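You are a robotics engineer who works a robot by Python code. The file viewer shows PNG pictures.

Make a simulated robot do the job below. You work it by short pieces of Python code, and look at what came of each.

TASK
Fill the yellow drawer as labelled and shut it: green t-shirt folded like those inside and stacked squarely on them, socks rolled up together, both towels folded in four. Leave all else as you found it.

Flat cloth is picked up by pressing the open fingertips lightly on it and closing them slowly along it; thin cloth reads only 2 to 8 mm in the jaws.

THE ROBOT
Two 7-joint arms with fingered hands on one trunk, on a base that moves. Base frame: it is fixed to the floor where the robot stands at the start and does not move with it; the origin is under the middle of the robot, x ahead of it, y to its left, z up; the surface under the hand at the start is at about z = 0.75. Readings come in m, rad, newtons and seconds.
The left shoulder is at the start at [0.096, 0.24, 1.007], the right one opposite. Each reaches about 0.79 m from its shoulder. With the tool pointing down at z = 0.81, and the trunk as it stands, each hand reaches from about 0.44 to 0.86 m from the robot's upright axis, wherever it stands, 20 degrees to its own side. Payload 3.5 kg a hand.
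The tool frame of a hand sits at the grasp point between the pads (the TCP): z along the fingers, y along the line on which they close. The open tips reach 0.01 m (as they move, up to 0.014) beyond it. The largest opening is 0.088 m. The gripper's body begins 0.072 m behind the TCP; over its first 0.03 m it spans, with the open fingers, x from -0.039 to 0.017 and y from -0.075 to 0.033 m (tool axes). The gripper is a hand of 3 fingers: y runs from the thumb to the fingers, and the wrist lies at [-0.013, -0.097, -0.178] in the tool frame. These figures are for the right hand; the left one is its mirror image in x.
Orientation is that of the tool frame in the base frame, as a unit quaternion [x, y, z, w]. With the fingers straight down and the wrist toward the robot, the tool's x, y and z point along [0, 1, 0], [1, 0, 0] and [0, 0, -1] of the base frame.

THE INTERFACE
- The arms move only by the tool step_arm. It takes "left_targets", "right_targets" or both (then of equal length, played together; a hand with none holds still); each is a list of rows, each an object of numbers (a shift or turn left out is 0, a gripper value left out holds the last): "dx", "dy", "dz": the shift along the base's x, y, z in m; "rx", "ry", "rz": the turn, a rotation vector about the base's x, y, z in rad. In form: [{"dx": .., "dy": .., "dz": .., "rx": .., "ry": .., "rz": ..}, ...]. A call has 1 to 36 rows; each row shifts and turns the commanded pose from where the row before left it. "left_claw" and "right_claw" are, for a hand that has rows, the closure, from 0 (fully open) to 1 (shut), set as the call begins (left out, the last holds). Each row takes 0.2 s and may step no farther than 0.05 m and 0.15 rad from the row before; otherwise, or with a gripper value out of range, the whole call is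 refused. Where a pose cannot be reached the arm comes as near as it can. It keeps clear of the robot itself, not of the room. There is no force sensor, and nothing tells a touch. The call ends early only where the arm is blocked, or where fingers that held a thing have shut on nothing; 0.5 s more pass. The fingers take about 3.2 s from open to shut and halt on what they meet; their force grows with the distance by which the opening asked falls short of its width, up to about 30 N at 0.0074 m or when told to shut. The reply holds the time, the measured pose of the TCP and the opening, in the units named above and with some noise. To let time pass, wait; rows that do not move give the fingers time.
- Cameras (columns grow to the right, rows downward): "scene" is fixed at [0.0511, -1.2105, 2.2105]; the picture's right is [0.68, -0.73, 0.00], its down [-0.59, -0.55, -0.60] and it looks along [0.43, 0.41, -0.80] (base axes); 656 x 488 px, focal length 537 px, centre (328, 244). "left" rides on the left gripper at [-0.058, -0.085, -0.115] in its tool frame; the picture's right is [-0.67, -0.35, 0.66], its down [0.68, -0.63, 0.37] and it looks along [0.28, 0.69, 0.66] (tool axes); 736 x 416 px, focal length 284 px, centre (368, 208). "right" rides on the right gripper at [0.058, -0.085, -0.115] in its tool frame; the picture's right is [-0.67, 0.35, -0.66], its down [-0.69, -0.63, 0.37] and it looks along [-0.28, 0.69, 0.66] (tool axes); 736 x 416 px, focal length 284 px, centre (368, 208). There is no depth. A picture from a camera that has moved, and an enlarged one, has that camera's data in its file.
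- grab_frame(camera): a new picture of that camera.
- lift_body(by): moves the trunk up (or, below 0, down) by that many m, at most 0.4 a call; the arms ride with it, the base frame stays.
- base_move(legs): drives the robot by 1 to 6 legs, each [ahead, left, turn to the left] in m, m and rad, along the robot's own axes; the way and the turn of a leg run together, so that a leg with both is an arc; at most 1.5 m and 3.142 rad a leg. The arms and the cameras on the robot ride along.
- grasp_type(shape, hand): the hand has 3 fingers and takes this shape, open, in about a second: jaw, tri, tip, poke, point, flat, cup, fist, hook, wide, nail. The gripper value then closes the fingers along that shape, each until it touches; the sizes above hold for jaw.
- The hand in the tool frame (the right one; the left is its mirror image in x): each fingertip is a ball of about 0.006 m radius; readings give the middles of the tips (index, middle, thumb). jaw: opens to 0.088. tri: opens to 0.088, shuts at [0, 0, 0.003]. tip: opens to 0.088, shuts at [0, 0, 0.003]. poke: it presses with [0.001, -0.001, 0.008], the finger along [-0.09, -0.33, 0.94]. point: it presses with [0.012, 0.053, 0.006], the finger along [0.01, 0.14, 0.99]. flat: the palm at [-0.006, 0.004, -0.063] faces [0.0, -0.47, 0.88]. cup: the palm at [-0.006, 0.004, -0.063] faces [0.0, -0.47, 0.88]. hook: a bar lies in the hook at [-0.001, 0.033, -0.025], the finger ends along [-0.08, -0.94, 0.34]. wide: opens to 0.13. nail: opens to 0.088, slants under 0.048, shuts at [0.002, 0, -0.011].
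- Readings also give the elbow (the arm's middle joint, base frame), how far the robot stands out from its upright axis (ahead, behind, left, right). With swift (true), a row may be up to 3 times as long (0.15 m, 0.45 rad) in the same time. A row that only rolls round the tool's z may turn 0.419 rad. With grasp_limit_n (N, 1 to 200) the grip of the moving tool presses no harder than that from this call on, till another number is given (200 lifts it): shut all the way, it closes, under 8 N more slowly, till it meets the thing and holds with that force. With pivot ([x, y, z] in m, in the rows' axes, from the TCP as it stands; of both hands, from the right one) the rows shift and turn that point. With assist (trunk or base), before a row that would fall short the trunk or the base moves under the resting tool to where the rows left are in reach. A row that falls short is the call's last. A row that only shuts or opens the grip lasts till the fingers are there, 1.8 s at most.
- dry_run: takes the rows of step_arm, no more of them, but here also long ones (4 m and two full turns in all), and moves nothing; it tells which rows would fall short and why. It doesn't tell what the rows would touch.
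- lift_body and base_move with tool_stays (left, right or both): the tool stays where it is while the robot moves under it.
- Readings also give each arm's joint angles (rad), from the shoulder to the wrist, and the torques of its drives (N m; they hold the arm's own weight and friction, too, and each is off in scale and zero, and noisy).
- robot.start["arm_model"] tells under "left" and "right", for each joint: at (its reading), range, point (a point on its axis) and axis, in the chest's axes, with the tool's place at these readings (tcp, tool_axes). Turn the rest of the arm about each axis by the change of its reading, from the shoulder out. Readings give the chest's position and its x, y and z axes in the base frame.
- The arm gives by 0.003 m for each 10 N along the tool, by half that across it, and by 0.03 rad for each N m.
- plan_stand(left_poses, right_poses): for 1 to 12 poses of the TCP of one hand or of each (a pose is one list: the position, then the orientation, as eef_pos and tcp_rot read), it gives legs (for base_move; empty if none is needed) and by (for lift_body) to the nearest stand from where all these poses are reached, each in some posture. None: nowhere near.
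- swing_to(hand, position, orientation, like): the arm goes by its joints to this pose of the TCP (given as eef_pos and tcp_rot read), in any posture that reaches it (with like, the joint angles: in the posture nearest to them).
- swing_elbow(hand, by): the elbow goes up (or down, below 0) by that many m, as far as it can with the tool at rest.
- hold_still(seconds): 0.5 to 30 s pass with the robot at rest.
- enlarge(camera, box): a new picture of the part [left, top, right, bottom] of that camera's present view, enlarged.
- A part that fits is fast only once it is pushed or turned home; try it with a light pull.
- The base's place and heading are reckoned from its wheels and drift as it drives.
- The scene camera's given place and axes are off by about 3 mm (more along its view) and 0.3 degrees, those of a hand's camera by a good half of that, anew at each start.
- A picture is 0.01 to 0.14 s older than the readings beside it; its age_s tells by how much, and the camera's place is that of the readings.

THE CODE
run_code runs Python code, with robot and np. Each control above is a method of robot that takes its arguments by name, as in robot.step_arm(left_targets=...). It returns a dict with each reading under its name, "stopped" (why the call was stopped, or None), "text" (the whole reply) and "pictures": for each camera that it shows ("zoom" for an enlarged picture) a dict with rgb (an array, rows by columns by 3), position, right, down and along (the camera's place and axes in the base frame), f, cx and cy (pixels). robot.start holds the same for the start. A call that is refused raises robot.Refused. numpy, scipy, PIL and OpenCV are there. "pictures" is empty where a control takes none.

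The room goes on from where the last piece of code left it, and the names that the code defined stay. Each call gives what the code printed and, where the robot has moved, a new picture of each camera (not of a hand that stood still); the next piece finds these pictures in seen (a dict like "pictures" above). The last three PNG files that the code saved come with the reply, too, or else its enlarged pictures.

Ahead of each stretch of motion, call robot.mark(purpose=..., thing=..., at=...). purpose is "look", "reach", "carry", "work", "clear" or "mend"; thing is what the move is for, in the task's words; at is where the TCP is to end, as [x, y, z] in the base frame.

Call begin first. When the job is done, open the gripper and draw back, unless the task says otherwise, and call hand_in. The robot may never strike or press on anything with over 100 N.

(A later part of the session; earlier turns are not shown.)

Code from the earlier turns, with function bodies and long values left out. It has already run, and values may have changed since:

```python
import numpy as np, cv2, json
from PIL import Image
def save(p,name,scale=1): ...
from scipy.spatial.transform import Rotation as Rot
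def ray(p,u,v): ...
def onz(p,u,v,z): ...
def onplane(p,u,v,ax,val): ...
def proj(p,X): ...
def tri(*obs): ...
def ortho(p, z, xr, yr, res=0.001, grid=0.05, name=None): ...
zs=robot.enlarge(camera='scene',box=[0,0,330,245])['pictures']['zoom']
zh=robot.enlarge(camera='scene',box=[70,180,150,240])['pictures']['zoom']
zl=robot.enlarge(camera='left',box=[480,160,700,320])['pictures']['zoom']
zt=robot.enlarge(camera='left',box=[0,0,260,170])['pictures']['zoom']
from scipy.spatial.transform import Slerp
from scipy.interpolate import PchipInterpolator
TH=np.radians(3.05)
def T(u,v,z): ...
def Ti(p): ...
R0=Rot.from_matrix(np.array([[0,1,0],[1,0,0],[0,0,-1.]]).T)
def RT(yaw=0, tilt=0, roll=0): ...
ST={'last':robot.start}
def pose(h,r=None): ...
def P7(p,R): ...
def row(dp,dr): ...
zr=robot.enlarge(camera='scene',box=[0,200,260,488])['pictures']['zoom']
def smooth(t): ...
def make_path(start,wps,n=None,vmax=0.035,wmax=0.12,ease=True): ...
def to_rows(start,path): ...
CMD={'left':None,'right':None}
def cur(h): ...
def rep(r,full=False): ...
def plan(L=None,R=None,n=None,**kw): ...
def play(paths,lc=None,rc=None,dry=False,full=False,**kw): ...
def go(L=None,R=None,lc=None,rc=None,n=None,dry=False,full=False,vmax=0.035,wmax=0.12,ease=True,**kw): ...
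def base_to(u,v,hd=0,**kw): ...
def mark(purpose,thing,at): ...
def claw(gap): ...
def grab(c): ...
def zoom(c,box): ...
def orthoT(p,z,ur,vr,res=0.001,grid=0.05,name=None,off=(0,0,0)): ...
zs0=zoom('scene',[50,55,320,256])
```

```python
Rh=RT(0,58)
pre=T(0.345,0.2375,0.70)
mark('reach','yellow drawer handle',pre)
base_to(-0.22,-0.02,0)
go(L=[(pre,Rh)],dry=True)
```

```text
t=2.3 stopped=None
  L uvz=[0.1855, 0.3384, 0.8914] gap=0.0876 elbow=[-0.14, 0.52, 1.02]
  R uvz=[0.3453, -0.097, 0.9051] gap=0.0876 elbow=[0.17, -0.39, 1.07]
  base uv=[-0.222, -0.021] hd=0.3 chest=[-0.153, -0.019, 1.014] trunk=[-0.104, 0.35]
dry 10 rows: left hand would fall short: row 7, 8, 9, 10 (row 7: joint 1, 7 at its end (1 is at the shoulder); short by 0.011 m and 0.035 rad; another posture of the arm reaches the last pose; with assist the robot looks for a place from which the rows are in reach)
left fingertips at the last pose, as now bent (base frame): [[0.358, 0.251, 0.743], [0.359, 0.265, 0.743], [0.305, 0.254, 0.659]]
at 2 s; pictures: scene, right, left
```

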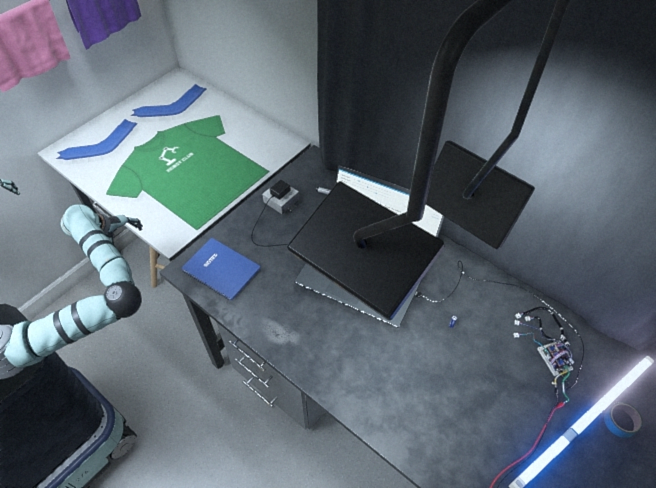

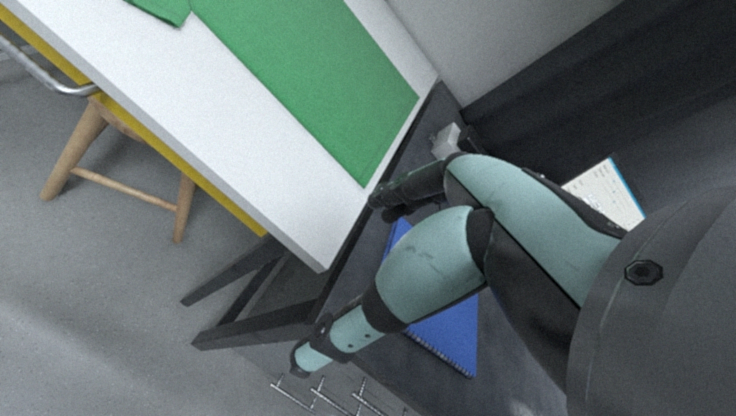

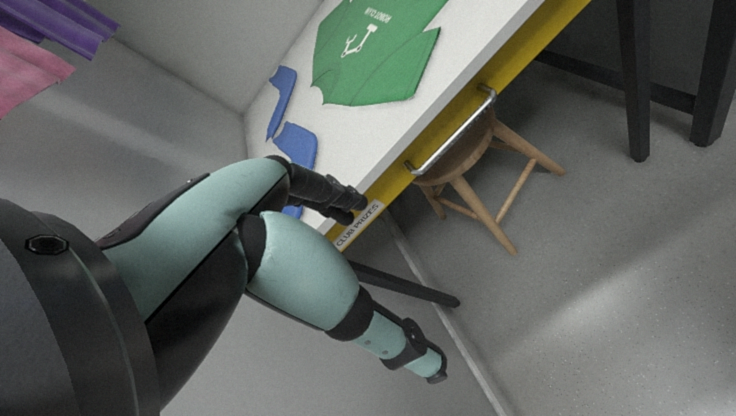

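```python
AM=robot.start['arm_model']
def rodr(a,t):
    K=np.array([[0,-a[2],a[1]],[a[2],0,-a[0]],[-a[1],a[0],0]]);return np.eye(3)+np.sin(t)*K+(1-np.cos(t))*K@K
ARM={}
for h in AM:
    m=AM[h];ax=np.array(m['axis']);ax/=np.linalg.norm(ax,axis=1)[:,None]
    ARM[h]=dict(q0=np.array(m['at']),lim=np.array(m['range']),pt=np.array(m['point']),ax=ax,tcp=np.array(m['tcp']),R=Rot.from_matrix(np.array(m['tool_axes']).T).as_matrix())
def fk(h,q):
    A=ARM[h];R=np.eye(3);t=np.zeros(3);pts=[];axs=[]
    for i in range(7):
        p=R@A['pt'][i]+t;a=R@A['ax'][i];pts.append(p);axs.append(a)
        Q=rodr(a,q[i]-A['q0'][i]);R=Q@R;t=Q@(t-p)+p
    return R@A['tcp']+t,R@A['R'],np.array(pts),np.array(axs)
def chest(r=None):
    r=r or ST['last'];return np.array(r['chest position']),Rot.from_matrix(np.array(r['chest axes']).T).as_matrix()
def chest_at(u,v,hd=0,z=1.014,fwd=0.0693,pitch=18.64):
    a=TH+np.radians(hd);return T(u,v,z)+fwd*np.array([np.cos(a),np.sin(a),0]),(Rot.from_euler('z',a)*Rot.from_euler('y',np.radians(pitch))).as_matrix()
def logR(R):
    c=np.clip((np.trace(R)-1)/2,-1,1);t=np.arccos(c);w=np.array([R[2,1]-R[1,2],R[0,2]-R[2,0],R[1,0]-R[0,1]])
    if t<1e-6: return w/2
    if t>3.1: return Rot.from_matrix(R).as_rotvec()
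    return w*t/(2*np.sin(t))
def ik(h,p,R,q,ch=None,it=60,center=0.0):
    cp,cR=ch or chest();pt=cR.T@(p-cp);Rt=cR.T@R.as_matrix();lim=ARM[h]['lim'];q=np.array(q,float)
    lo,hi=lim[:,0]+0.03,lim[:,1]-0.03
    for k in range(it):
        x,Rx,pts,axs=fk(h,q);e=np.r_[pt-x,0.3*logR(Rt@Rx.T)]
        J=np.vstack([np.cross(axs,x-pts).T,0.3*axs.T])
        w=np.ones(7)
        for _ in range(2):
            Jw=J*w;Ji=Jw.T@np.linalg.inv(Jw@Jw.T+1e-4*np.eye(6));dq=w*(Ji@e)
            if center and k<it-8:
                g=-(1/(hi-q+0.1)**2-1/(q-lo+0.1)**2);g=np.clip(g*center,-0.1,0.1);dq+=w*(g-Ji@(Jw@g))
            bad=((q<=lo+1e-6)&(dq<0))|((q>=hi-1e-6)&(dq>0))
            if not bad.any(): break
            w[bad]=0
        m=np.abs(dq).max()
        if m>0.3: dq*=0.3/m
        q=np.clip(q+dq,lo,hi)
        if np.linalg.norm(e)<3e-4 and (not center or k>=it-8): break
    x,Rx,pts,axs=fk(h,q);e=np.r_[pt-x,0.3*logR(Rt@Rx.T)]
    return q,np.linalg.norm(e),Ti(pts@cR.T+cp)
def margin(h,q): lim=ARM[h]['lim'];return np.minimum(q-lim[:,0],lim[:,1]-q).min()
rng=np.random.default_rng(0)
def sols(h,p,R,ch=None,n=40,center=0.02,show=True):
    lim=ARM[h]['lim'];out=[]
    for i in range(n):
        q,e,pts=ik(h,p,R,rng.uniform(lim[:,0],lim[:,1]),ch,it=70,center=center)
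        if e<1.5e-3 and all(np.abs(q-o[0]).max()>0.4 for o in out): out.append((q,pts))
    out.sort(key=lambda o:-margin(h,o[0]))
    if show:
        for q,pts in out: print(np.round(q,2),'m=%.2f'%margin(h,q),'elbow',np.round(pts[3],2),'wrist',np.round(pts[5],2))
    return out
def qnow(h): return np.array(ST['last'][h+'_joint angles'])
import time;t0=time.time()
print(qnow('left'))
for tilt in (45,58,75):
    print('tilt',tilt);sols('left',T(0.43,0.2375,0.673),RT(0,tilt));print(' pulled');sols('left',T(0.12,0.2375,0.673),RT(0,tilt))
print(time.time()-t0)
zl=zoom('left',[300,40,560,270]);save(zl,'z1.png')
```

```text
[-0.436  1.529  0.998  2.44   1.773 -1.475  1.222]
tilt 45
[ 0.73  0.93 -0.87  1.67 -0.5  -0.92  2.08] m=0.85 elbow [0.03 0.43 0.83] wrist [0.24 0.25 0.73]
[ 0.43  0.37 -0.12  1.65 -0.32 -0.43  0.91] m=0.77 elbow [-0.04  0.32  0.72] wrist [0.24 0.25 0.73]
[ 0.96  1.05 -1.23  1.67  2.14  1.1  -1.37] m=0.72 elbow [0.07 0.43 0.88] wrist [0.24 0.25 0.73]
[ 0.66  0.88 -0.76  1.66  2.18  0.85 -1.61] m=0.69 elbow [0.02 0.42 0.81] wrist [0.24 0.25 0.73]
[ 0.44  0.08  0.17  1.65  0.26 -0.38 -0.02] m=0.48 elbow [-0.05  0.24  0.71] wrist [0.24 0.25 0.73]
[ 0.55 -0.23  0.54  1.66 -2.64  0.56  2.04] m=0.17 elbow [-0.03  0.15  0.72] wrist [0.24 0.25 0.73]
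[ 1.71 -0.37  2.36  1.66  0.97 -1.41 -1.76] m=0.03 elbow [0.13 0.05 0.9 ] wrist [0.24 0.25 0.73]
[ 1.79  0.8  -2.52  1.66  0.15 -1.63 -2.97] m=0.03 elbow [0.19 0.33 1.  ] wrist [0.24 0.25 0.73]
 pulled
[-0.61  0.13 -0.09  2.32 -0.18  0.03  0.27] m=0.19 elbow [-0.35  0.24  0.81] wrist [-0.07  0.25  0.73]
[-0.61  0.14 -0.1   2.32  0.27  0.04 -0.17] m=0.19 elbow [-0.35  0.25  0.81] wrist [-0.07  0.25  0.73]
[-0.62  0.04 -0.05  2.33  1.86 -0.12 -1.73] m=0.19 elbow [-0.35  0.22  0.8 ] wrist [-0.07  0.25  0.73]
[-0.6   0.21 -0.13  2.33  1.23  0.1  -1.14] m=0.19 elbow [-0.35  0.27  0.81] wrist [-0.07  0.25  0.73]
[-0.55  0.47 -0.26  2.33 -1.48 -0.42  1.93] m=0.18 elbow [-0.33  0.34  0.82] wrist [-0.07  0.25  0.73]
[-0.36  0.91 -0.58  2.34 -1.17 -1.01  2.15] m=0.17 elbow [-0.25  0.45  0.85] wrist [-0.07  0.25  0.73]
[-0.26  1.02 -0.71  2.35  1.41  1.18 -1.56] m=0.17 elbow [-0.22  0.47  0.86] wrist [-0.07  0.25  0.73]
[-0.06  1.16 -0.96  2.36 -0.95 -1.43  2.35] m=0.16 elbow [-0.16  0.49  0.87] wrist [-0.07  0.25  0.73]
[ 0.28  1.26 -1.36  2.37 -0.76 -1.76  2.55] m=0.15 elbow [-0.09  0.5   0.88] wrist [-0.07  0.25  0.73]
[ 1.05  1.11 -2.28  2.35 -0.02 -2.66 -2.97] m=0.03 elbow [0.06 0.45 0.89] wrist [-0.07  0.25  0.73]
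tilt 58
[ 0.81  0.93 -1.1   1.55  1.73  1.16 -1.23] m=0.97 elbow [0.05 0.42 0.83] wrist [0.23 0.25 0.69]
[ 0.56  0.73 -0.65  1.53 -1.09 -0.81  2.29] m=0.71 elbow [-0.01  0.39  0.78] wrist [0.23 0.25 0.69]
[ 0.4   0.24 -0.03  1.52  1.22  0.18 -1.08] m=0.64 elbow [-0.06  0.28  0.71] wrist [0.23 0.25 0.69]
[ 0.41  0.12  0.1   1.52  0.27  0.07 -0.2 ] m=0.53 elbow [-0.06  0.25  0.71] wrist [0.23 0.25 0.69]
[ 0.42  0.05  0.19  1.52 -0.93  0.1   0.9 ] m=0.45 elbow [-0.06  0.23  0.7 ] wrist [0.23 0.25 0.69]
[ 0.43 -0.02  0.26  1.53  1.93 -0.17 -1.89] m=0.39 elbow [-0.06  0.21  0.7 ] wrist [0.23 0.25 0.69]
[ 1.57 -0.37  2.3   1.54 -2.75  1.56  0.4 ] m=0.03 elbow [0.12 0.06 0.87] wrist [0.23 0.25 0.69]
[ 1.57 -0.37  2.3   1.54  1.31 -1.56 -1.82] m=0.03 elbow [0.12 0.06 0.87] wrist [0.23 0.25 0.69]
[ 1.56  0.84 -2.29  1.54  0.02 -1.85 -2.97] m=0.03 elbow [0.17 0.35 0.95] wrist [0.23 0.25 0.69]
 pulled
[-0.59  0.08 -0.08  2.15 -0.17  0.46  0.03] m=0.36 elbow [-0.35  0.23  0.8 ] wrist [-0.08  0.25  0.69]
[-0.57  0.25 -0.18  2.16  0.3   0.5  -0.42] m=0.36 elbow [-0.34  0.28  0.8 ] wrist [-0.08  0.25  0.69]
[-0.33  0.84 -0.63  2.17 -1.54 -1.13  2.48] m=0.34 elbow [-0.25  0.43  0.83] wrist [-0.08  0.25  0.69]
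[-0.33  0.84 -0.63  2.17  0.99  1.13 -1.27] m=0.34 elbow [-0.25  0.43  0.83] wrist [-0.08  0.25  0.69]
[ 0.16  1.14 -1.25  2.19  0.99  1.79 -1.6 ] m=0.32 elbow [-0.12  0.48  0.85] wrist [-0.08  0.25  0.69]
[-0.57 -0.32  0.17  2.16  2.38 -0.71 -2.04] m=0.08 elbow [-0.32  0.12  0.79] wrist [-0.08  0.25  0.69]
[ 0.85  1.08 -2.1   2.19 -0.21 -2.72 -2.97] m=0.03 elbow [0.02 0.45 0.86] wrist [-0.08  0.25  0.69]
tilt 75
[ 0.66  0.68 -0.83  1.26  1.1   1.21 -0.96] m=1.08 elbow [0.02 0.37 0.77] wrist [0.23 0.25 0.63]
[ 0.5   0.43 -0.35  1.25  0.69  0.86 -0.69] m=0.83 elbow [-0.02  0.32  0.73] wrist [0.23 0.25 0.63]
[ 0.46  0.1   0.14  1.25 -0.16  0.67 -0.12] m=0.50 elbow [-0.04  0.24  0.71] wrist [0.23 0.25 0.63]
[ 0.54 -0.13  0.51  1.25 -0.86  0.76  0.27] m=0.27 elbow [-0.03  0.18  0.71] wrist [0.23 0.25 0.63]
[ 0.66  0.68 -0.82  1.26 -1.38 -1.21  2.85] m=0.15 elbow [0.02 0.37 0.77] wrist [0.23 0.25 0.63]
[ 1.32  0.76 -2.08  1.27 -0.13 -2.07 -2.86] m=0.14 elbow [0.14 0.35 0.88] wrist [0.23 0.25 0.63]
[ 1.25 -0.37  1.96  1.27  1.8  -1.61 -1.92] m=0.03 elbow [0.09 0.08 0.81] wrist [0.23 0.25 0.63]
 pulled
[-0.47  0.2  -0.16  1.91 -0.05  1.   -0.37] m=0.60 elbow [-0.32  0.27  0.78] wrist [-0.08  0.25  0.63]
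[-0.37  0.53 -0.44  1.92  0.38  1.2  -0.85] m=0.60 elbow [-0.28  0.36  0.79] wrist [-0.08  0.25  0.63]
[ 0.06  0.97 -1.11  1.94  0.63  1.87 -1.48] m=0.58 elbow [-0.15  0.45  0.81] wrist [-0.08  0.25  0.63]
[-0.13  0.86 -0.84  1.93 -1.58 -1.61  2.82] m=0.18 elbow [-0.2   0.43  0.81] wrist [-0.08  0.25  0.63]
[ 0.62  1.02 -1.83  1.94 -0.5  -2.71 -2.97] m=0.03 elbow [-0.02  0.45  0.83] wrist [-0.08  0.25  0.63]
[-0.47  0.19 -0.16  1.91 -2.67 -0.99 -2.97] m=0.03 elbow [-0.32  0.27  0.78] wrist [-0.08  0.25  0.63]
3.423212766647339
at 2 s; pictures: z1.png
```

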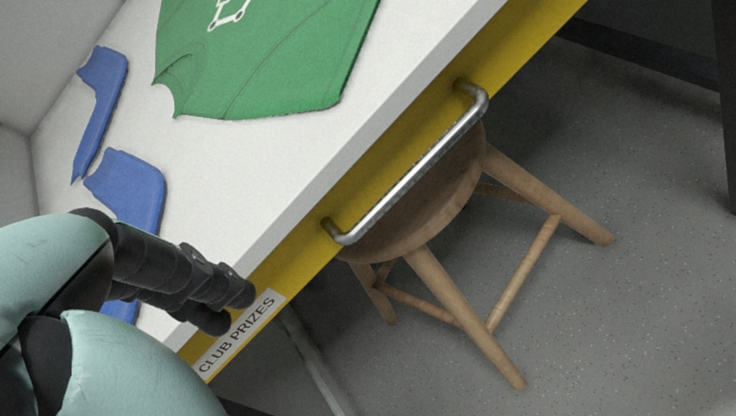

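```python
Rh=RT(0,55)
pre=T(0.335,0.2375,0.715)
qt,e,pts=ik('left',pre,Rh,[0.6,0.9,-0.8,1.6,-0.8,-0.9,2.1],center=0.005)
print(np.round(qt,2),e)
def simswing(h,qt,n=8):
    cp,cR=chest();q0=qnow(h)
    for a in np.linspace(0,1,n+1):
        x,Rx,pts,_=fk(h,q0+(qt-q0)*a)
        print('%.2f'%a,'tcp',np.round(Ti(cp+cR@x),3),'elb',np.round(Ti(cp+cR@pts[3]),2),'wr',np.round(Ti(cp+cR@pts[5]),2),'z',np.round(cR@Rx[:,2],2))
simswing('left',qt)
pl=seen['left'];pr=seen['right']
print('handle L',tri((zh,201,208),(zl,342,240)),'R',tri((zh,399,366),(zl,483,99)))
def onu(p,a,b,u):
    o,d=ray(p,a,b);o=Ti(o);d=Ti(d);return o+d*(u-o[0])/d[0]
def onv(p,a,b,v):
    o,d=ray(p,a,b);o=Ti(o);d=Ti(d);return o+d*(v-o[1])/d[1]
print('handle foot',onv(zl,327,224,0.313),onv(zl,461,86,0.162))
print('bar',onv(zl,342,240,0.313),onv(zl,483,99,0.162))
print('table lower edge',onu(zl,280,240,0.425),'upper',onu(zl,268,228,0.425))
print('drawer bottom',onu(zl,300,293,0.46),onu(zl,585,0,0.46),onu(pr,262,237,0.46))
```

```text
[ 0.33  0.93 -0.63  2.02 -0.79 -1.    2.07] 1.5785404639327143e-08
0.00 tcp [0.182 0.337 0.894] elb [-0.14  0.52  1.02] wr [0.09 0.35 1.07] z [ 0. -0. -1.]
0.12 tcp [0.217 0.381 0.874] elb [-0.14  0.52  1.  ] wr [0.1  0.37 1.04] z [ 0.13  0.03 -0.99]
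0.25 tcp [0.244 0.416 0.85 ] elb [-0.14  0.52  0.97] wr [0.11 0.39 1.  ] z [ 0.24  0.08 -0.97]
0.38 tcp [0.267 0.438 0.823] elb [-0.14  0.51  0.94] wr [0.12 0.39 0.95] z [ 0.34  0.14 -0.93]
0.50 tcp [0.287 0.441 0.795] elb [-0.13  0.51  0.9 ] wr [0.13 0.38 0.9 ] z [ 0.43  0.2  -0.88]
0.62 tcp [0.306 0.423 0.768] elb [-0.12  0.5   0.88] wr [0.13 0.36 0.86] z [ 0.53  0.23 -0.82]
0.75 tcp [0.324 0.382 0.745] elb [-0.11  0.48  0.85] wr [0.14 0.33 0.81] z [ 0.63  0.22 -0.74]
0.88 tcp [0.335 0.319 0.727] elb [-0.09  0.46  0.82] wr [0.14 0.3  0.77] z [ 0.73  0.16 -0.66]
1.00 tcp [0.335 0.237 0.715] elb [-0.07  0.44  0.8 ] wr [0.13 0.25 0.74] z [ 0.82  0.04 -0.57]
handle L (array([0.41443654, 0.34253363, 0.66685644]), [0.0016, 0.0016]) R (array([0.41964182, 0.18545242, 0.67387641]), [0.0016, 0.0016])
handle foot [0.38700282 0.313      0.73847693] [0.45538406 0.162      0.67444631]
bar [0.36999414 0.313      0.73236896] [0.42834638 0.162      0.67234608]
table lower edge [0.425      0.35227602 0.72858473] upper [0.425      0.349999   0.74670858]
drawer bottom [0.46       0.39311505 0.62903797] [0.46       0.04548009 0.63718557] [ 0.46       -0.08077636  0.63894833]
at 2 s; pictures: none, as the robot has not moved
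```

```python
def swing(h,p,R,like=None):
    a=dict(hand=h,position=[float(x) for x in p],orientation=[float(x) for x in R.as_quat()])
    if like is not None: a['like']=[float(x) for x in like]
    r=robot.swing_to(**a);CMD[h]=None
    rep(r,True)
    if not r['stopped']: CMD[h]=(np.array(p),R)
    return r
mark('reach','yellow drawer handle',pre)
swing('left',pre,Rh,qt);
```

```text
t=5.9 stopped=None
  L uvz=[0.335, 0.2382, 0.7152] gap=0.0879 elbow=[-0.07, 0.45, 0.81]
    q=[0.34, 0.949, -0.642, 2.035, -0.771, -1.026, 2.093] tau=[4.21, 6.35, 4.5, 4.56, -0.45, -0.29, 0.03]
  R uvz=[0.3449, -0.0973, 0.9056] gap=0.0876 elbow=[0.17, -0.39, 1.07]
    q=[1.866, 0.977, -1.203, 1.974, -2.613, 1.843, -2.306] tau=[13.22, 3.18, 6.49, -0.1, -0.39, -0.26, 0.0]
  base uv=[-0.222, -0.021] hd=0.3 chest=[-0.153, -0.019, 1.014] trunk=[-0.104, 0.35]
at 6 s; pictures: scene, left
```

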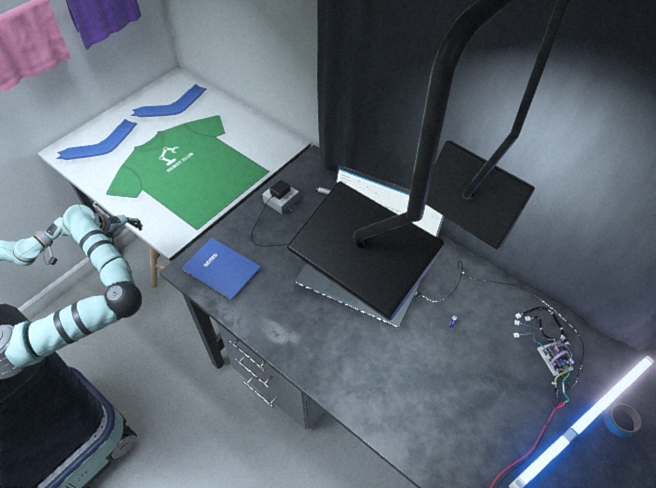

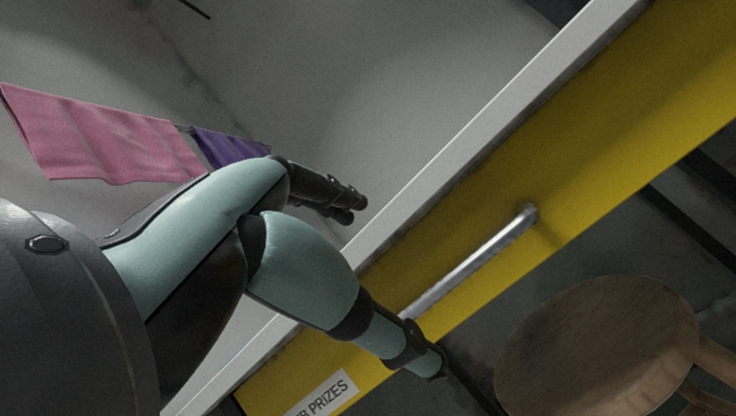

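```python
pl2=seen['left']
X,e=tri((zl,483,99),(pl2,531,216));print('handle R',Ti(X),e)
print(onu(pl2,470,266,0.4285),onu(pl2,420,306,0.4285))
print('table edge',onu(pl2,480,112,0.425),onu(pl2,495,126,0.425))
ztl=zoom('left',[0,50,290,214]);save(ztl,'z1.png')
zts=zoom('scene',[0,0,160,120]);save(zts,'z2.png')
```

```text
handle R [0.43250976 0.16144287 0.66776631] [0.001, 0.001]
[0.4285     0.22099994 0.6677802 ] [0.4285     0.27562059 0.66801275]
table edge [0.425      0.13472621 0.74927652] [0.425      0.13494617 0.73392952]
at 6 s; pictures: z1.png, z2.png
```

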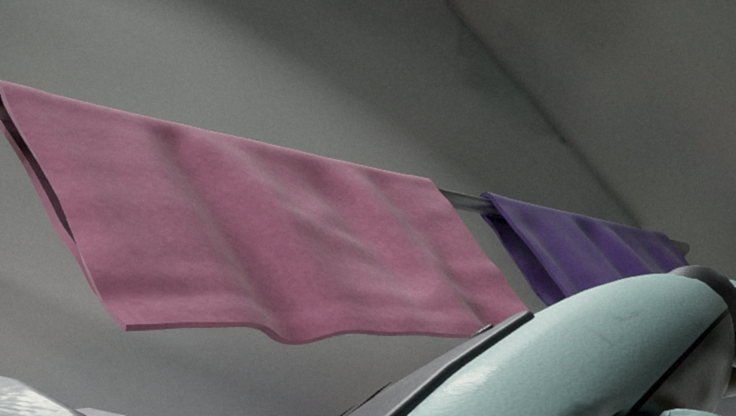

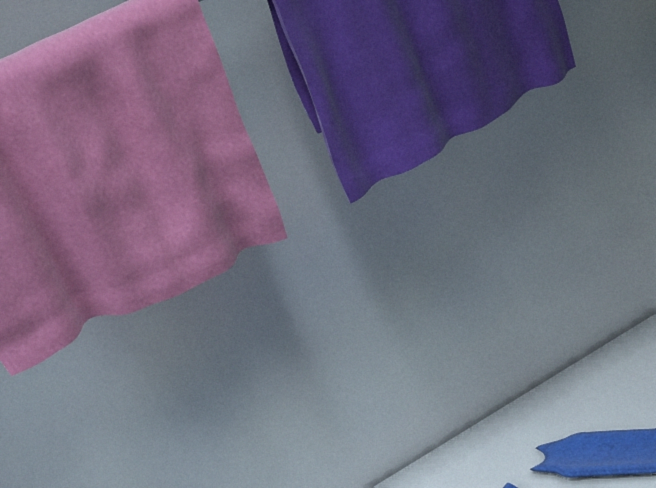

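```python
X,e=tri((ztl,126,328),(zts,12,374));print('pink near corner',Ti(X),e)
X,e=tri((ztl,430,180),(zts,200,-2));print('pink top far',Ti(X),e)
print(onv(ztl,0,82,0.55),onv(ztl,430,180,0.55),onv(ztl,485,194,0.55),onv(ztl,665,236,0.55))
Rg=RT(0,64)
zt_=Rg.as_matrix()[:,2]
g=T(0.431,0.2375,0.669)+0.006*zt_
mark('reach','yellow drawer handle',g)
go(L=[(g-0.06*zt_+np.array([0,0,-0.008]),Rg),(g,Rg)],lc=claw(0.034),n=11)
go(L=[(g,Rg)],lc=1,n=3,full=True)
```

```text
pink near corner [0.40775854 0.54451905 1.08957454] [0.0014, 0.0014]
pink top far [0.67590598 0.54288696 1.2936339 ] [0.0014, 0.0014]
[0.42259798 0.55       1.30485791] [0.68329088 0.55       1.30437427] [0.73786995 0.55       1.30157307] [0.99985381 0.55       1.29777494]
t=8.6 stopped=None
  L uvz=[0.436, 0.2378, 0.6661] gap=0.0346 elbow=[0.01, 0.39, 0.78] err=[-0.4, 0.3, -0.3] 0.1deg
  R uvz=[0.3449, -0.0974, 0.9056] gap=0.0876 elbow=[0.17, -0.39, 1.07]
  base uv=[-0.222, -0.021] hd=0.3 chest=[-0.153, -0.019, 1.015] trunk=[-0.104, 0.35]
  >> left joints allow a turn about the tool's z of: [4.712, -2.443]
t=11.3 stopped=None
  L uvz=[0.4375, 0.2375, 0.6634] gap=0.0000 elbow=[0.01, 0.39, 0.78] err=[1.1, -0.0, -3.0] 0.2deg
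    q=[0.611, 0.721, -0.742, 1.415, -1.241, -0.955, 2.557] tau=[11.91, 6.84, 6.84, 6.26, -1.3, -1.99, 0.1]
  R uvz=[0.3457, -0.0971, 0.9054] gap=0.0876 elbow=[0.17, -0.39, 1.07]
    q=[1.864, 0.979, -1.203, 1.977, -2.615, 1.843, -2.304] tau=[13.41, 3.8, 6.29, -0.01, -0.35, -0.24, 0.0]
  base uv=[-0.222, -0.021] hd=0.3 chest=[-0.151, -0.019, 1.014] trunk=[-0.104, 0.35]
  >> left joints allow a turn about the tool's z of: [4.712, -2.443]
at 11 s; pictures: scene, left
```

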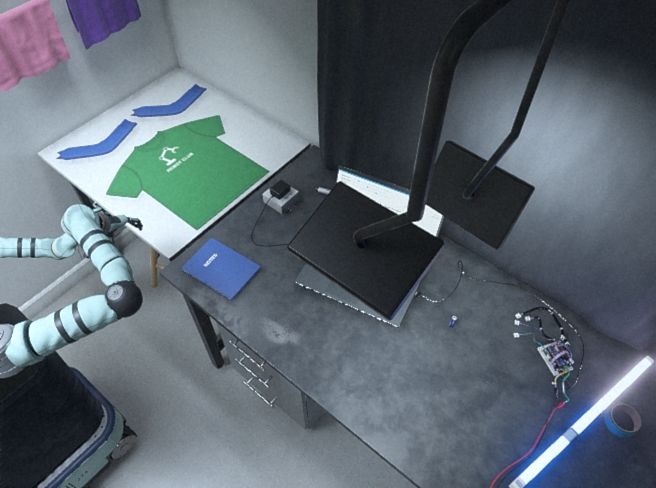

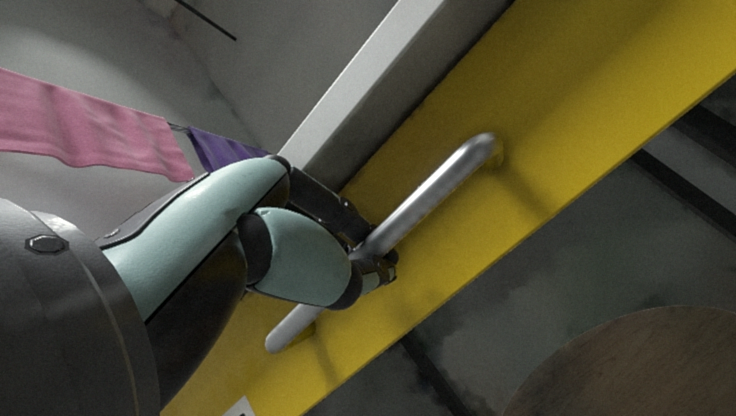

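```python
g=Ti(g);g[2]-=0.0035
mark('work','yellow drawer',T(g[0]-0.2,g[1],g[2]))
go(L=[(T(g[0]-0.2,g[1],g[2]),Rg)],dry=True)
go(L=[(T(g[0]-0.2,g[1],g[2]),Rg)],vmax=0.02,full=True)
```

```text
dry 7 rows: every row is in reach
left fingertips at the last pose, as now bent (base frame): [[0.228, 0.245, 0.664], [0.222, 0.26, 0.662], [0.223, 0.251, 0.66]]
t=14.1 stopped=None
  L uvz=[0.2375, 0.2371, 0.6632] gap=0.0000 elbow=[-0.14, 0.44, 0.79] err=[1.1, -0.4, 0.3] 0.2deg
    q=[0.093, 0.862, -0.745, 1.944, -1.316, -1.225, 2.522] tau=[1.31, 5.58, 4.07, 5.55, -1.03, -1.58, -0.09]
  R uvz=[0.3453, -0.0974, 0.9053] gap=0.0876 elbow=[0.17, -0.39, 1.07]
    q=[1.862, 0.977, -1.204, 1.974, -2.613, 1.841, -2.306] tau=[12.89, 2.94, 6.44, -0.26, -0.41, -0.23, 0.02]
  base uv=[-0.222, -0.021] hd=0.3 chest=[-0.153, -0.019, 1.014] trunk=[-0.104, 0.35]
  >> left joints allow a turn about the tool's z of: [4.887, -2.094]
at 14 s; pictures: scene, left
```

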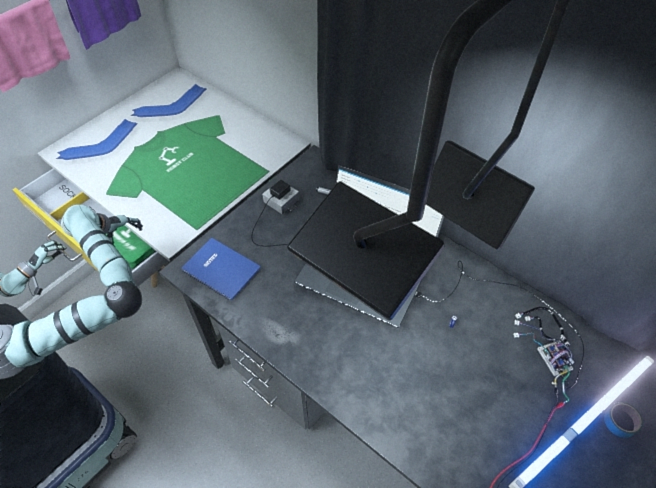

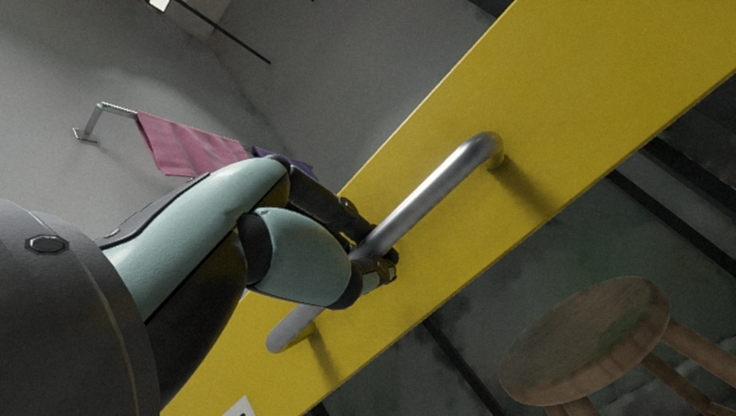

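```python
CAM={'left':dict(p=[-0.058,-0.085,-0.115],r=[-0.67,-0.35,0.655],d=[0.6857,-0.63,0.365],a=[0.285,0.693,0.662]),
     'right':dict(p=[0.058,-0.085,-0.115],r=[-0.67,0.35,-0.655],d=[-0.6857,-0.63,0.365],a=[-0.285,0.693,0.662])}
def vcam(h,p,R):
    M=R.as_matrix();c=CAM[h];return dict(position=p+M@c['p'],right=M@c['r'],down=M@c['d'],along=M@c['a'],f=284.4,cx=368,cy=208)
OCC=np.array([(368,195),(450,150),(520,160),(640,230),(736,180),(736,416),(570,416),(490,290),(310,378),(290,355),(400,240)],np.int32)
def visible(h,p,R,X):
    c=vcam(h,p,R);uv=proj(c,X);w=(X-c['position'])@c['along'];out=[]
    for (a,b),ww in zip(uv,w):
        aa=a if h=='right' else 736-a
        out.append(ww>0 and 0<a<736 and 0<b<416 and cv2.pointPolygonTest(OCC,(float(aa),float(b)),False)<0)
    return np.array(out)
G=np.array([T(u,v,0.67) for u in np.linspace(0.18,0.42,6) for v in np.linspace(-0.07,0.54,12)])
res=[]
for u in (0.1,0.15,0.2,0.25):
  for v in (-0.25,-0.15,-0.05,0.05):
    for z in (0.92,1.0):
      for yaw in (0,20,40,60):
        for tilt in (0,-15):
            res.append((visible('right',T(u,v,z),RT(yaw,tilt),G).mean(),u,v,z,yaw,tilt))
res.sort(reverse=True)
for r_ in res[:25]:
    q,e,pts=ik('right',T(*r_[1:4]),RT(*r_[4:]),qnow('right'),center=0.003)
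    print(np.round(r_,2),round(e,4),round(margin('right',q),2))
save(zoom('scene',[0,140,200,290]),'z1.png')
```

```text
[ 1.    0.2  -0.15  1.   60.    0.  ] 0.0404 0.03
[ 1.    0.15 -0.15  1.   60.    0.  ] 0.0256 0.03
[ 1.    0.15 -0.25  1.   60.    0.  ] 0.1162 0.03
[ 9.9e-01  2.5e-01 -5.0e-02  1.0e+00  6.0e+01  0.0e+00] 0.0218 0.03
[ 0.99  0.25 -0.15  1.   60.    0.  ] 0.0584 0.03
[ 0.99  0.15 -0.05  1.   40.    0.  ] 0.0 0.12
[ 0.99  0.1  -0.05  1.   40.    0.  ] 0.0024 0.03
[ 0.99  0.1  -0.25  1.   60.    0.  ] 0.1149 0.03
[ 9.7e-01  2.0e-01 -5.0e-02  1.0e+00  6.0e+01  0.0e+00] 0.0 0.07
[ 0.97  0.2  -0.05  1.   40.    0.  ] 0.0 0.26
[ 0.97  0.2  -0.25  1.   60.    0.  ] 0.0983 0.03
[ 9.6e-01  2.5e-01 -5.0e-02  9.2e-01  6.0e+01  0.0e+00] 0.0 0.1
[ 0.96  0.2  -0.15  0.92 60.    0.  ] 0.0129 0.03
[ 0.96  0.15 -0.15  0.92 60.    0.  ] 0.0468 0.03
[ 0.96  0.1  -0.15  1.   60.    0.  ] 0.0504 0.03
[ 9.4e-01  2.5e-01  5.0e-02  1.0e+00  6.0e+01 -1.5e+01] 0.0696 0.03
[ 0.94  0.25  0.05  1.   40.    0.  ] 0.0 0.42
[ 0.94  0.25 -0.05  1.   40.    0.  ] 0.0 0.31
[ 9.4e-01  2.0e-01 -5.0e-02  1.0e+00  6.0e+01 -1.5e+01] 0.0395 0.03
[ 9.4e-01  2.0e-01 -5.0e-02  9.2e-01  6.0e+01  0.0e+00] 0.0 0.2
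[ 9.3e-01  2.5e-01 -5.0e-02  1.0e+00  6.0e+01 -1.5e+01] 0.0728 0.03
[ 0.93  0.25 -0.25  1.   60.    0.  ] 0.111 0.03
[ 9.3e-01  2.0e-01  5.0e-02  1.0e+00  6.0e+01 -1.5e+01] 0.0043 0.03
[ 0.93  0.2   0.05  1.   40.    0.  ] 0.0 0.47
[ 0.93  0.15  0.05  1.   20.    0.  ] 0.0 0.38
at 14 s; pictures: z1.png
```

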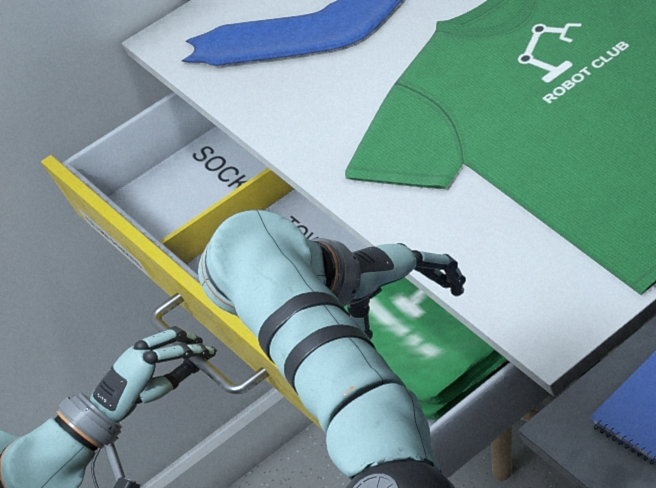

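```python
pR=T(0.19,-0.05,0.95)
mark('look','shirts inside the yellow drawer',pR)
L=[(T(g[0]-0.255,g[1],g[2]),Rg)];R=[(pR,RT(36,0))]
go(L,R,dry=True)
go(L,R,full=True)
```

```text
dry 7 rows: every row is in reach
left fingertips at the last pose, as now bent (base frame): [[0.172, 0.242, 0.664], [0.166, 0.256, 0.662], [0.169, 0.247, 0.661]]
right fingertips at the last pose, as now bent (base frame): [[0.226, -0.006, 0.95], [0.236, -0.016, 0.949], [0.152, -0.072, 0.95]]
t=16.7 stopped=None
  L uvz=[0.1829, 0.237, 0.6632] gap=0.0000 elbow=[-0.18, 0.44, 0.8] err=[1.5, -0.5, 0.3] 0.1deg
    q=[-0.045, 0.881, -0.764, 2.018, -1.396, -1.304, 2.567] tau=[-0.5, 5.5, 3.83, 5.29, -0.81, -1.65, -0.06]
  R uvz=[0.1885, -0.0508, 0.9521] gap=0.0876 elbow=[0.16, -0.4, 1.09] err=[-1.5, -0.8, 2.1] 0.3deg
    q=[1.911, 1.025, -0.974, 2.389, -2.311, 1.752, -2.463] tau=[10.95, 3.16, 5.12, -1.09, -0.33, -0.27, -0.04]
  base uv=[-0.222, -0.021] hd=0.3 chest=[-0.153, -0.019, 1.014] trunk=[-0.104, 0.35]
  >> left joints allow a turn about the tool's z of: [4.712, -2.094]
  >> right joints allow a turn about the tool's z of: [5.934, -0.524]
at 17 s; pictures: scene, right, left
```

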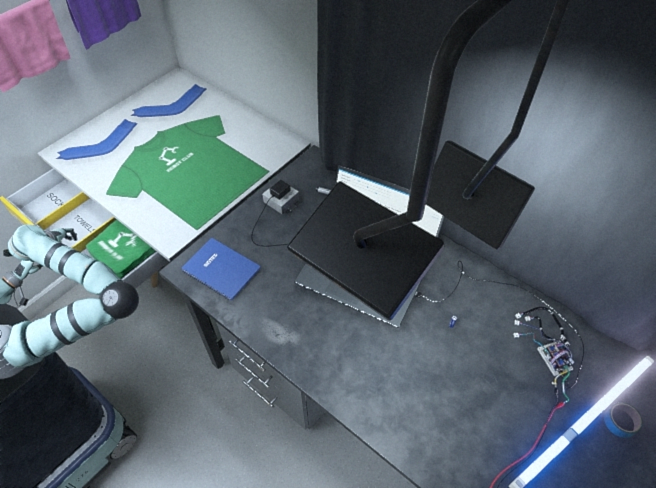

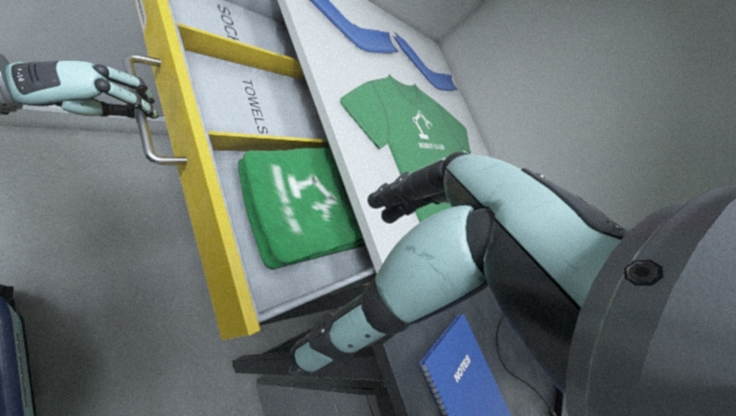

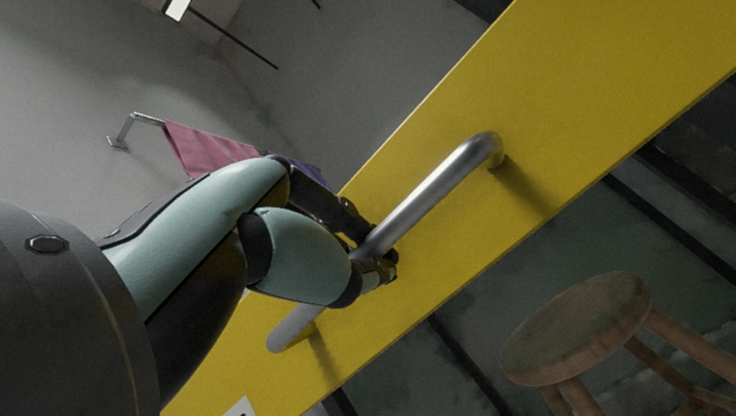

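```python
mark('work','yellow drawer',T(g[0]-0.345,g[1],g[2]))
for d in (0.285,0.315,0.345):
    r=go(L=[(T(g[0]-d,g[1],g[2]),Rg)],n=3,full=False)
    e=Ti(pose('left')[0])[0]-(g[0]-d)
    print(r['left_joint torques'])
    if e>0.004: print('end stop?',d,e);break
```

```text
t=17.7 stopped=None
  L uvz=[0.153, 0.2376, 0.6632] gap=0.0000 elbow=[-0.19, 0.44, 0.81] err=[1.6, 0.1, 0.3] 0.1deg
  R uvz=[0.1883, -0.0504, 0.9523] gap=0.0876 elbow=[0.16, -0.4, 1.09] err=[-1.7, -0.4, 2.3] 0.3deg
  base uv=[-0.222, -0.021] hd=0.3 chest=[-0.153, -0.019, 1.014] trunk=[-0.104, 0.35]
  >> left joints allow a turn about the tool's z of: [2.443, -0.698]
[-1.14, 4.85, 2.55, 5.87, -1.12, -1.35, 0.04]
t=18.7 stopped=None
  L uvz=[0.1232, 0.2376, 0.6631] gap=0.0000 elbow=[-0.21, 0.44, 0.82] err=[1.8, 0.1, 0.2] 0.1deg
  R uvz=[0.1886, -0.0506, 0.9521] gap=0.0876 elbow=[0.16, -0.4, 1.09] err=[-1.4, -0.6, 2.1] 0.4deg
  base uv=[-0.222, -0.021] hd=0.3 chest=[-0.153, -0.019, 1.014] trunk=[-0.104, 0.35]
  >> left joints allow a turn about the tool's z of: [2.094, -0.524]
[-3.13, 4.98, 2.38, 5.61, -1.05, -1.58, 0.05]
t=19.7 stopped=None
  L uvz=[0.0922, 0.2374, 0.6631] gap=0.0000 elbow=[-0.23, 0.44, 0.83] err=[0.8, -0.1, 0.2] 0.1deg
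  R uvz=[0.1885, -0.0506, 0.9522] gap=0.0876 elbow=[0.16, -0.4, 1.09] err=[-1.5, -0.6, 2.2] 0.4deg
  base uv=[-0.222, -0.021] hd=0.3 chest=[-0.154, -0.019, 1.014] trunk=[-0.104, 0.35]
  >> left joints allow a turn about the tool's z of: [2.094, 0.0]
[-3.65, 4.95, 2.24, 5.46, -0.93, -1.66, 0.01]
at 20 s; pictures: scene, left
```

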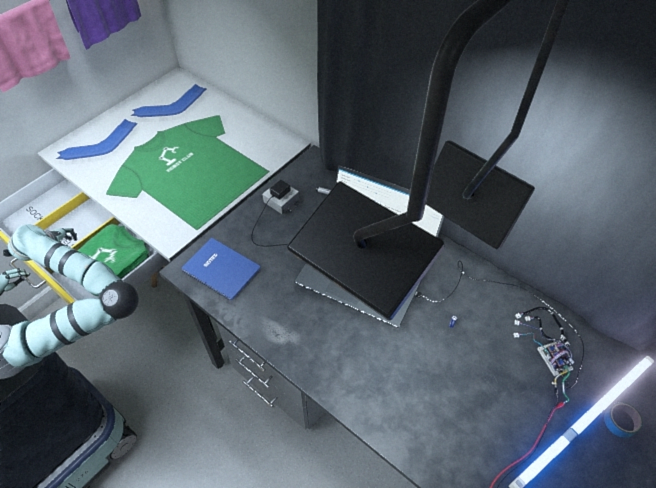

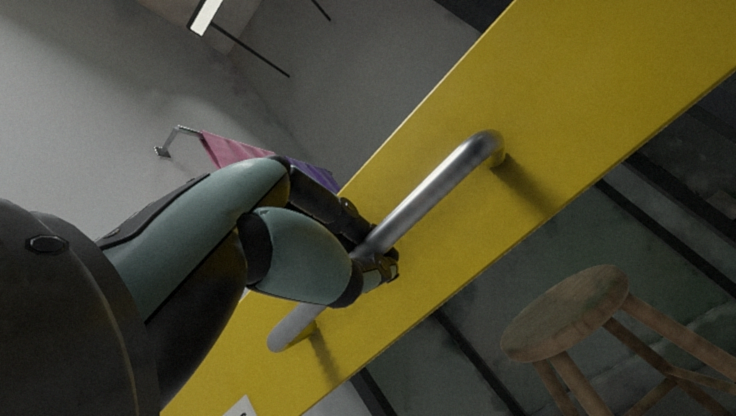

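```python
pr=grab('right');DR=dict(pr=pr)
DR['zr']=zoom('right',[130,120,400,300]);save(DR['zr'],'z1.png')
DR['zs']=zoom('scene',[60,205,180,295]);save(DR['zs'],'z2.png')
orthoT(pr,0.68,(0.05,0.5),(-0.15,0.6),res=0.0007,name='o1.png');
```

```text
at 20 s; pictures: z1.png, z2.png, o1.png
```

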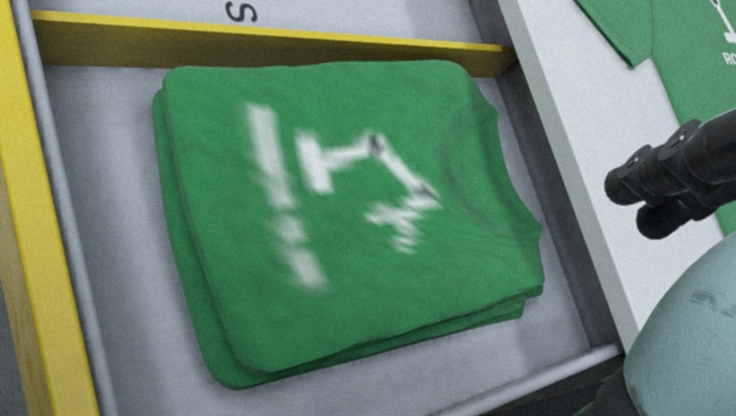

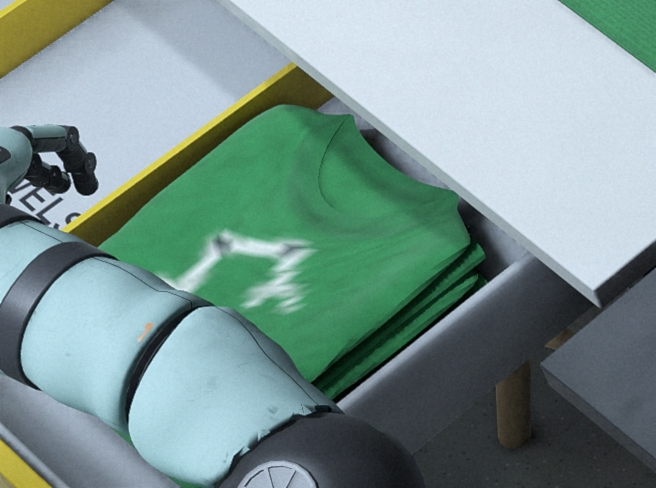

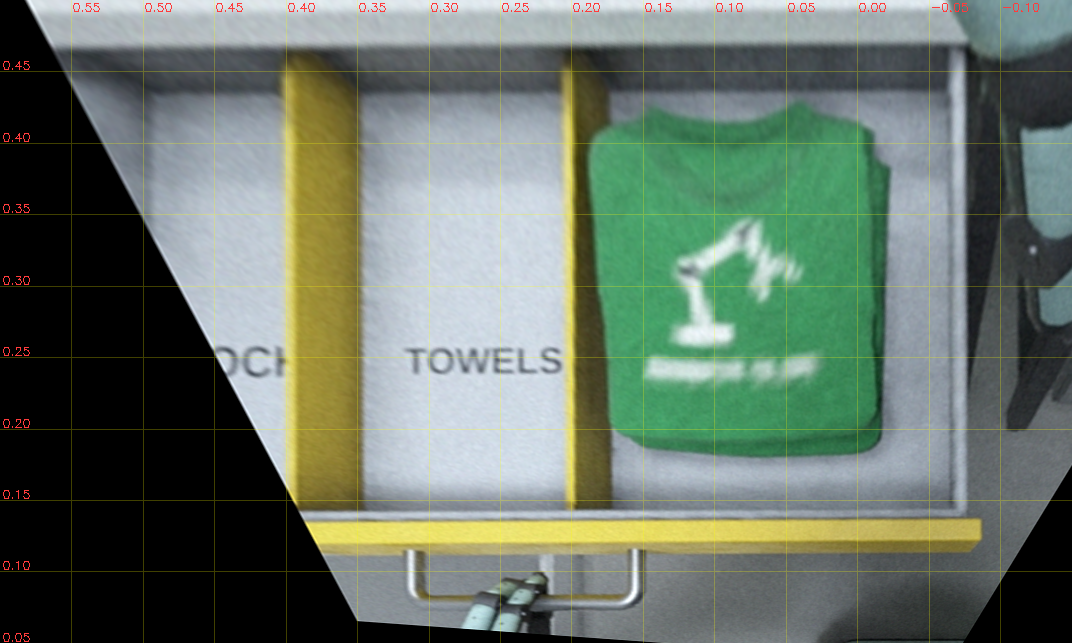

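```python
save(zoom('scene',[115,235,160,283]),'z1.png')
save(zoom('right',[190,220,340,300]),'z2.png')
zr_,zs_=DR['zr'],DR['zs']
for nm,a,b in [('neckL',(497,113),(351,115)),('neckR',(541,231),(457,194)),('joint1',(376,145),(220,243)),('joint2',(424,191),(293,248)),('shoulderR',(541,285),(470,240))]:
    X,e=tri((zr_,*a),(zs_,*b));print(nm,np.round(Ti(X),4),e)
# drawer floor / walls
print('floor back corner of divider1',[np.round(Ti(onz(zr_,498,78,z)),3) for z in (0.64,0.645,0.65)])
print('divider top back',[np.round(Ti(onz(zr_,505,48,z)),3) for z in (0.69,0.70,0.71)])
print('divider top front',[np.round(Ti(onz(zr_,33,14,z)),3) for z in (0.69,0.70,0.71)])
print('divider bottom front',[np.round(Ti(onz(zr_,45,65,z)),3) for z in (0.64,0.645,0.65)])
```

```text
neckL [0.4413 0.1498 0.6646] [0.0022, 0.0022]
neckR [0.4447 0.041  0.6649] [0.0025, 0.0025]
joint1 [0.3178 0.1214 0.673 ] [0.0018, 0.0018]
joint2 [0.3469 0.0855 0.6683] [0.002, 0.002]
shoulderR [ 0.423  -0.002   0.6708] [0.0043, 0.0043]
floor back corner of divider1 [array([0.476, 0.196, 0.64 ]), array([0.472, 0.193, 0.645]), array([0.467, 0.19 , 0.65 ])]
divider top back [array([0.449, 0.196, 0.69 ]), array([0.439, 0.189, 0.7  ]), array([0.43 , 0.183, 0.71 ])]
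divider top front [array([0.143, 0.194, 0.69 ]), array([0.141, 0.188, 0.7  ]), array([0.14 , 0.181, 0.71 ])]
divider bottom front [array([0.151, 0.194, 0.64 ]), array([0.15 , 0.191, 0.645]), array([0.15 , 0.188, 0.65 ])]
at 20 s; pictures: z1.png, z2.png
```

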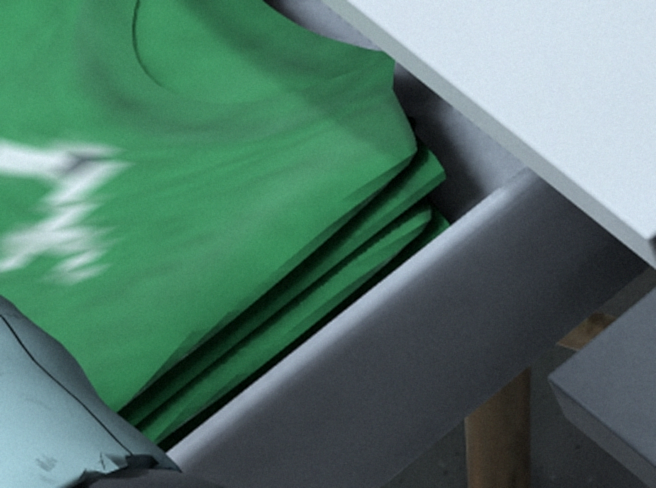

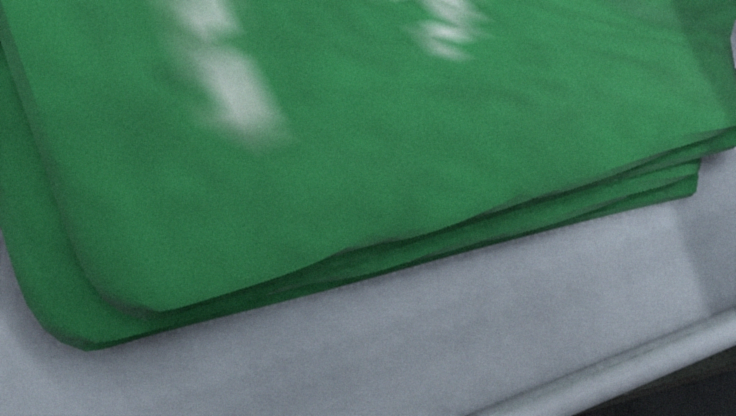

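```python
print(ST['last']['left_fingertips'])
mark('work','yellow drawer',T(g[0],g[1],g[2]))
go(L=[(T(g[0]-0.002,g[1],g[2]),Rg)],vmax=0.03,full=True)
pout=T(0.33,0.245,0.72)
mark('clear','yellow drawer handle',pout)
r=go(L=[(T(g[0]-0.002,g[1],g[2]+0.002),Rg)],lc=claw(0.04),n=5)
print(r['left_fingertips'])
```

```text
[[-0.0053, 0.0024, 0.0033], [0.0065, -0.0008, -0.0006], [-0.0012, -0.0018, 0.001]]
t=22.9 stopped=None
  L uvz=[0.434, 0.2385, 0.6624] gap=0.0000 elbow=[0.0, 0.38, 0.78] err=[-0.4, 1.0, -0.5] 0.1deg
    q=[0.6, 0.714, -0.73, 1.415, -1.258, -0.949, 2.56] tau=[11.79, 4.97, 5.65, 5.14, -0.71, -0.73, 0.02]
  R uvz=[0.1887, -0.0502, 0.9517] gap=0.0876 elbow=[0.16, -0.4, 1.09] err=[-1.3, -0.2, 1.7] 0.3deg
    q=[1.909, 1.025, -0.976, 2.391, -2.313, 1.752, -2.461] tau=[11.02, 2.76, 5.22, -1.13, -0.25, -0.25, 0.03]
  base uv=[-0.222, -0.021] hd=0.3 chest=[-0.153, -0.019, 1.014] trunk=[-0.104, 0.35]
  >> left joints allow a turn about the tool's z of: [4.538, -2.443]
t=25.5 stopped=None
  L uvz=[0.435, 0.2384, 0.6642] gap=0.0382 elbow=[0.0, 0.39, 0.78] err=[0.6, 0.9, -0.7] 0.1deg
  R uvz=[0.1885, -0.0506, 0.9519] gap=0.0876 elbow=[0.16, -0.4, 1.09] err=[-1.5, -0.6, 1.9] 0.4deg
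  base uv=[-0.222, -0.021] hd=0.3 chest=[-0.153, -0.019, 1.014] trunk=[-0.104, 0.35]
  >> left joints allow a turn about the tool's z of: [4.538, -2.443]
[[-0.0053, 0.0264, 0.0027], [0.0093, 0.0244, 0.0039], [0.0003, -0.0267, 0.0028]]
at 26 s; pictures: scene, left
```

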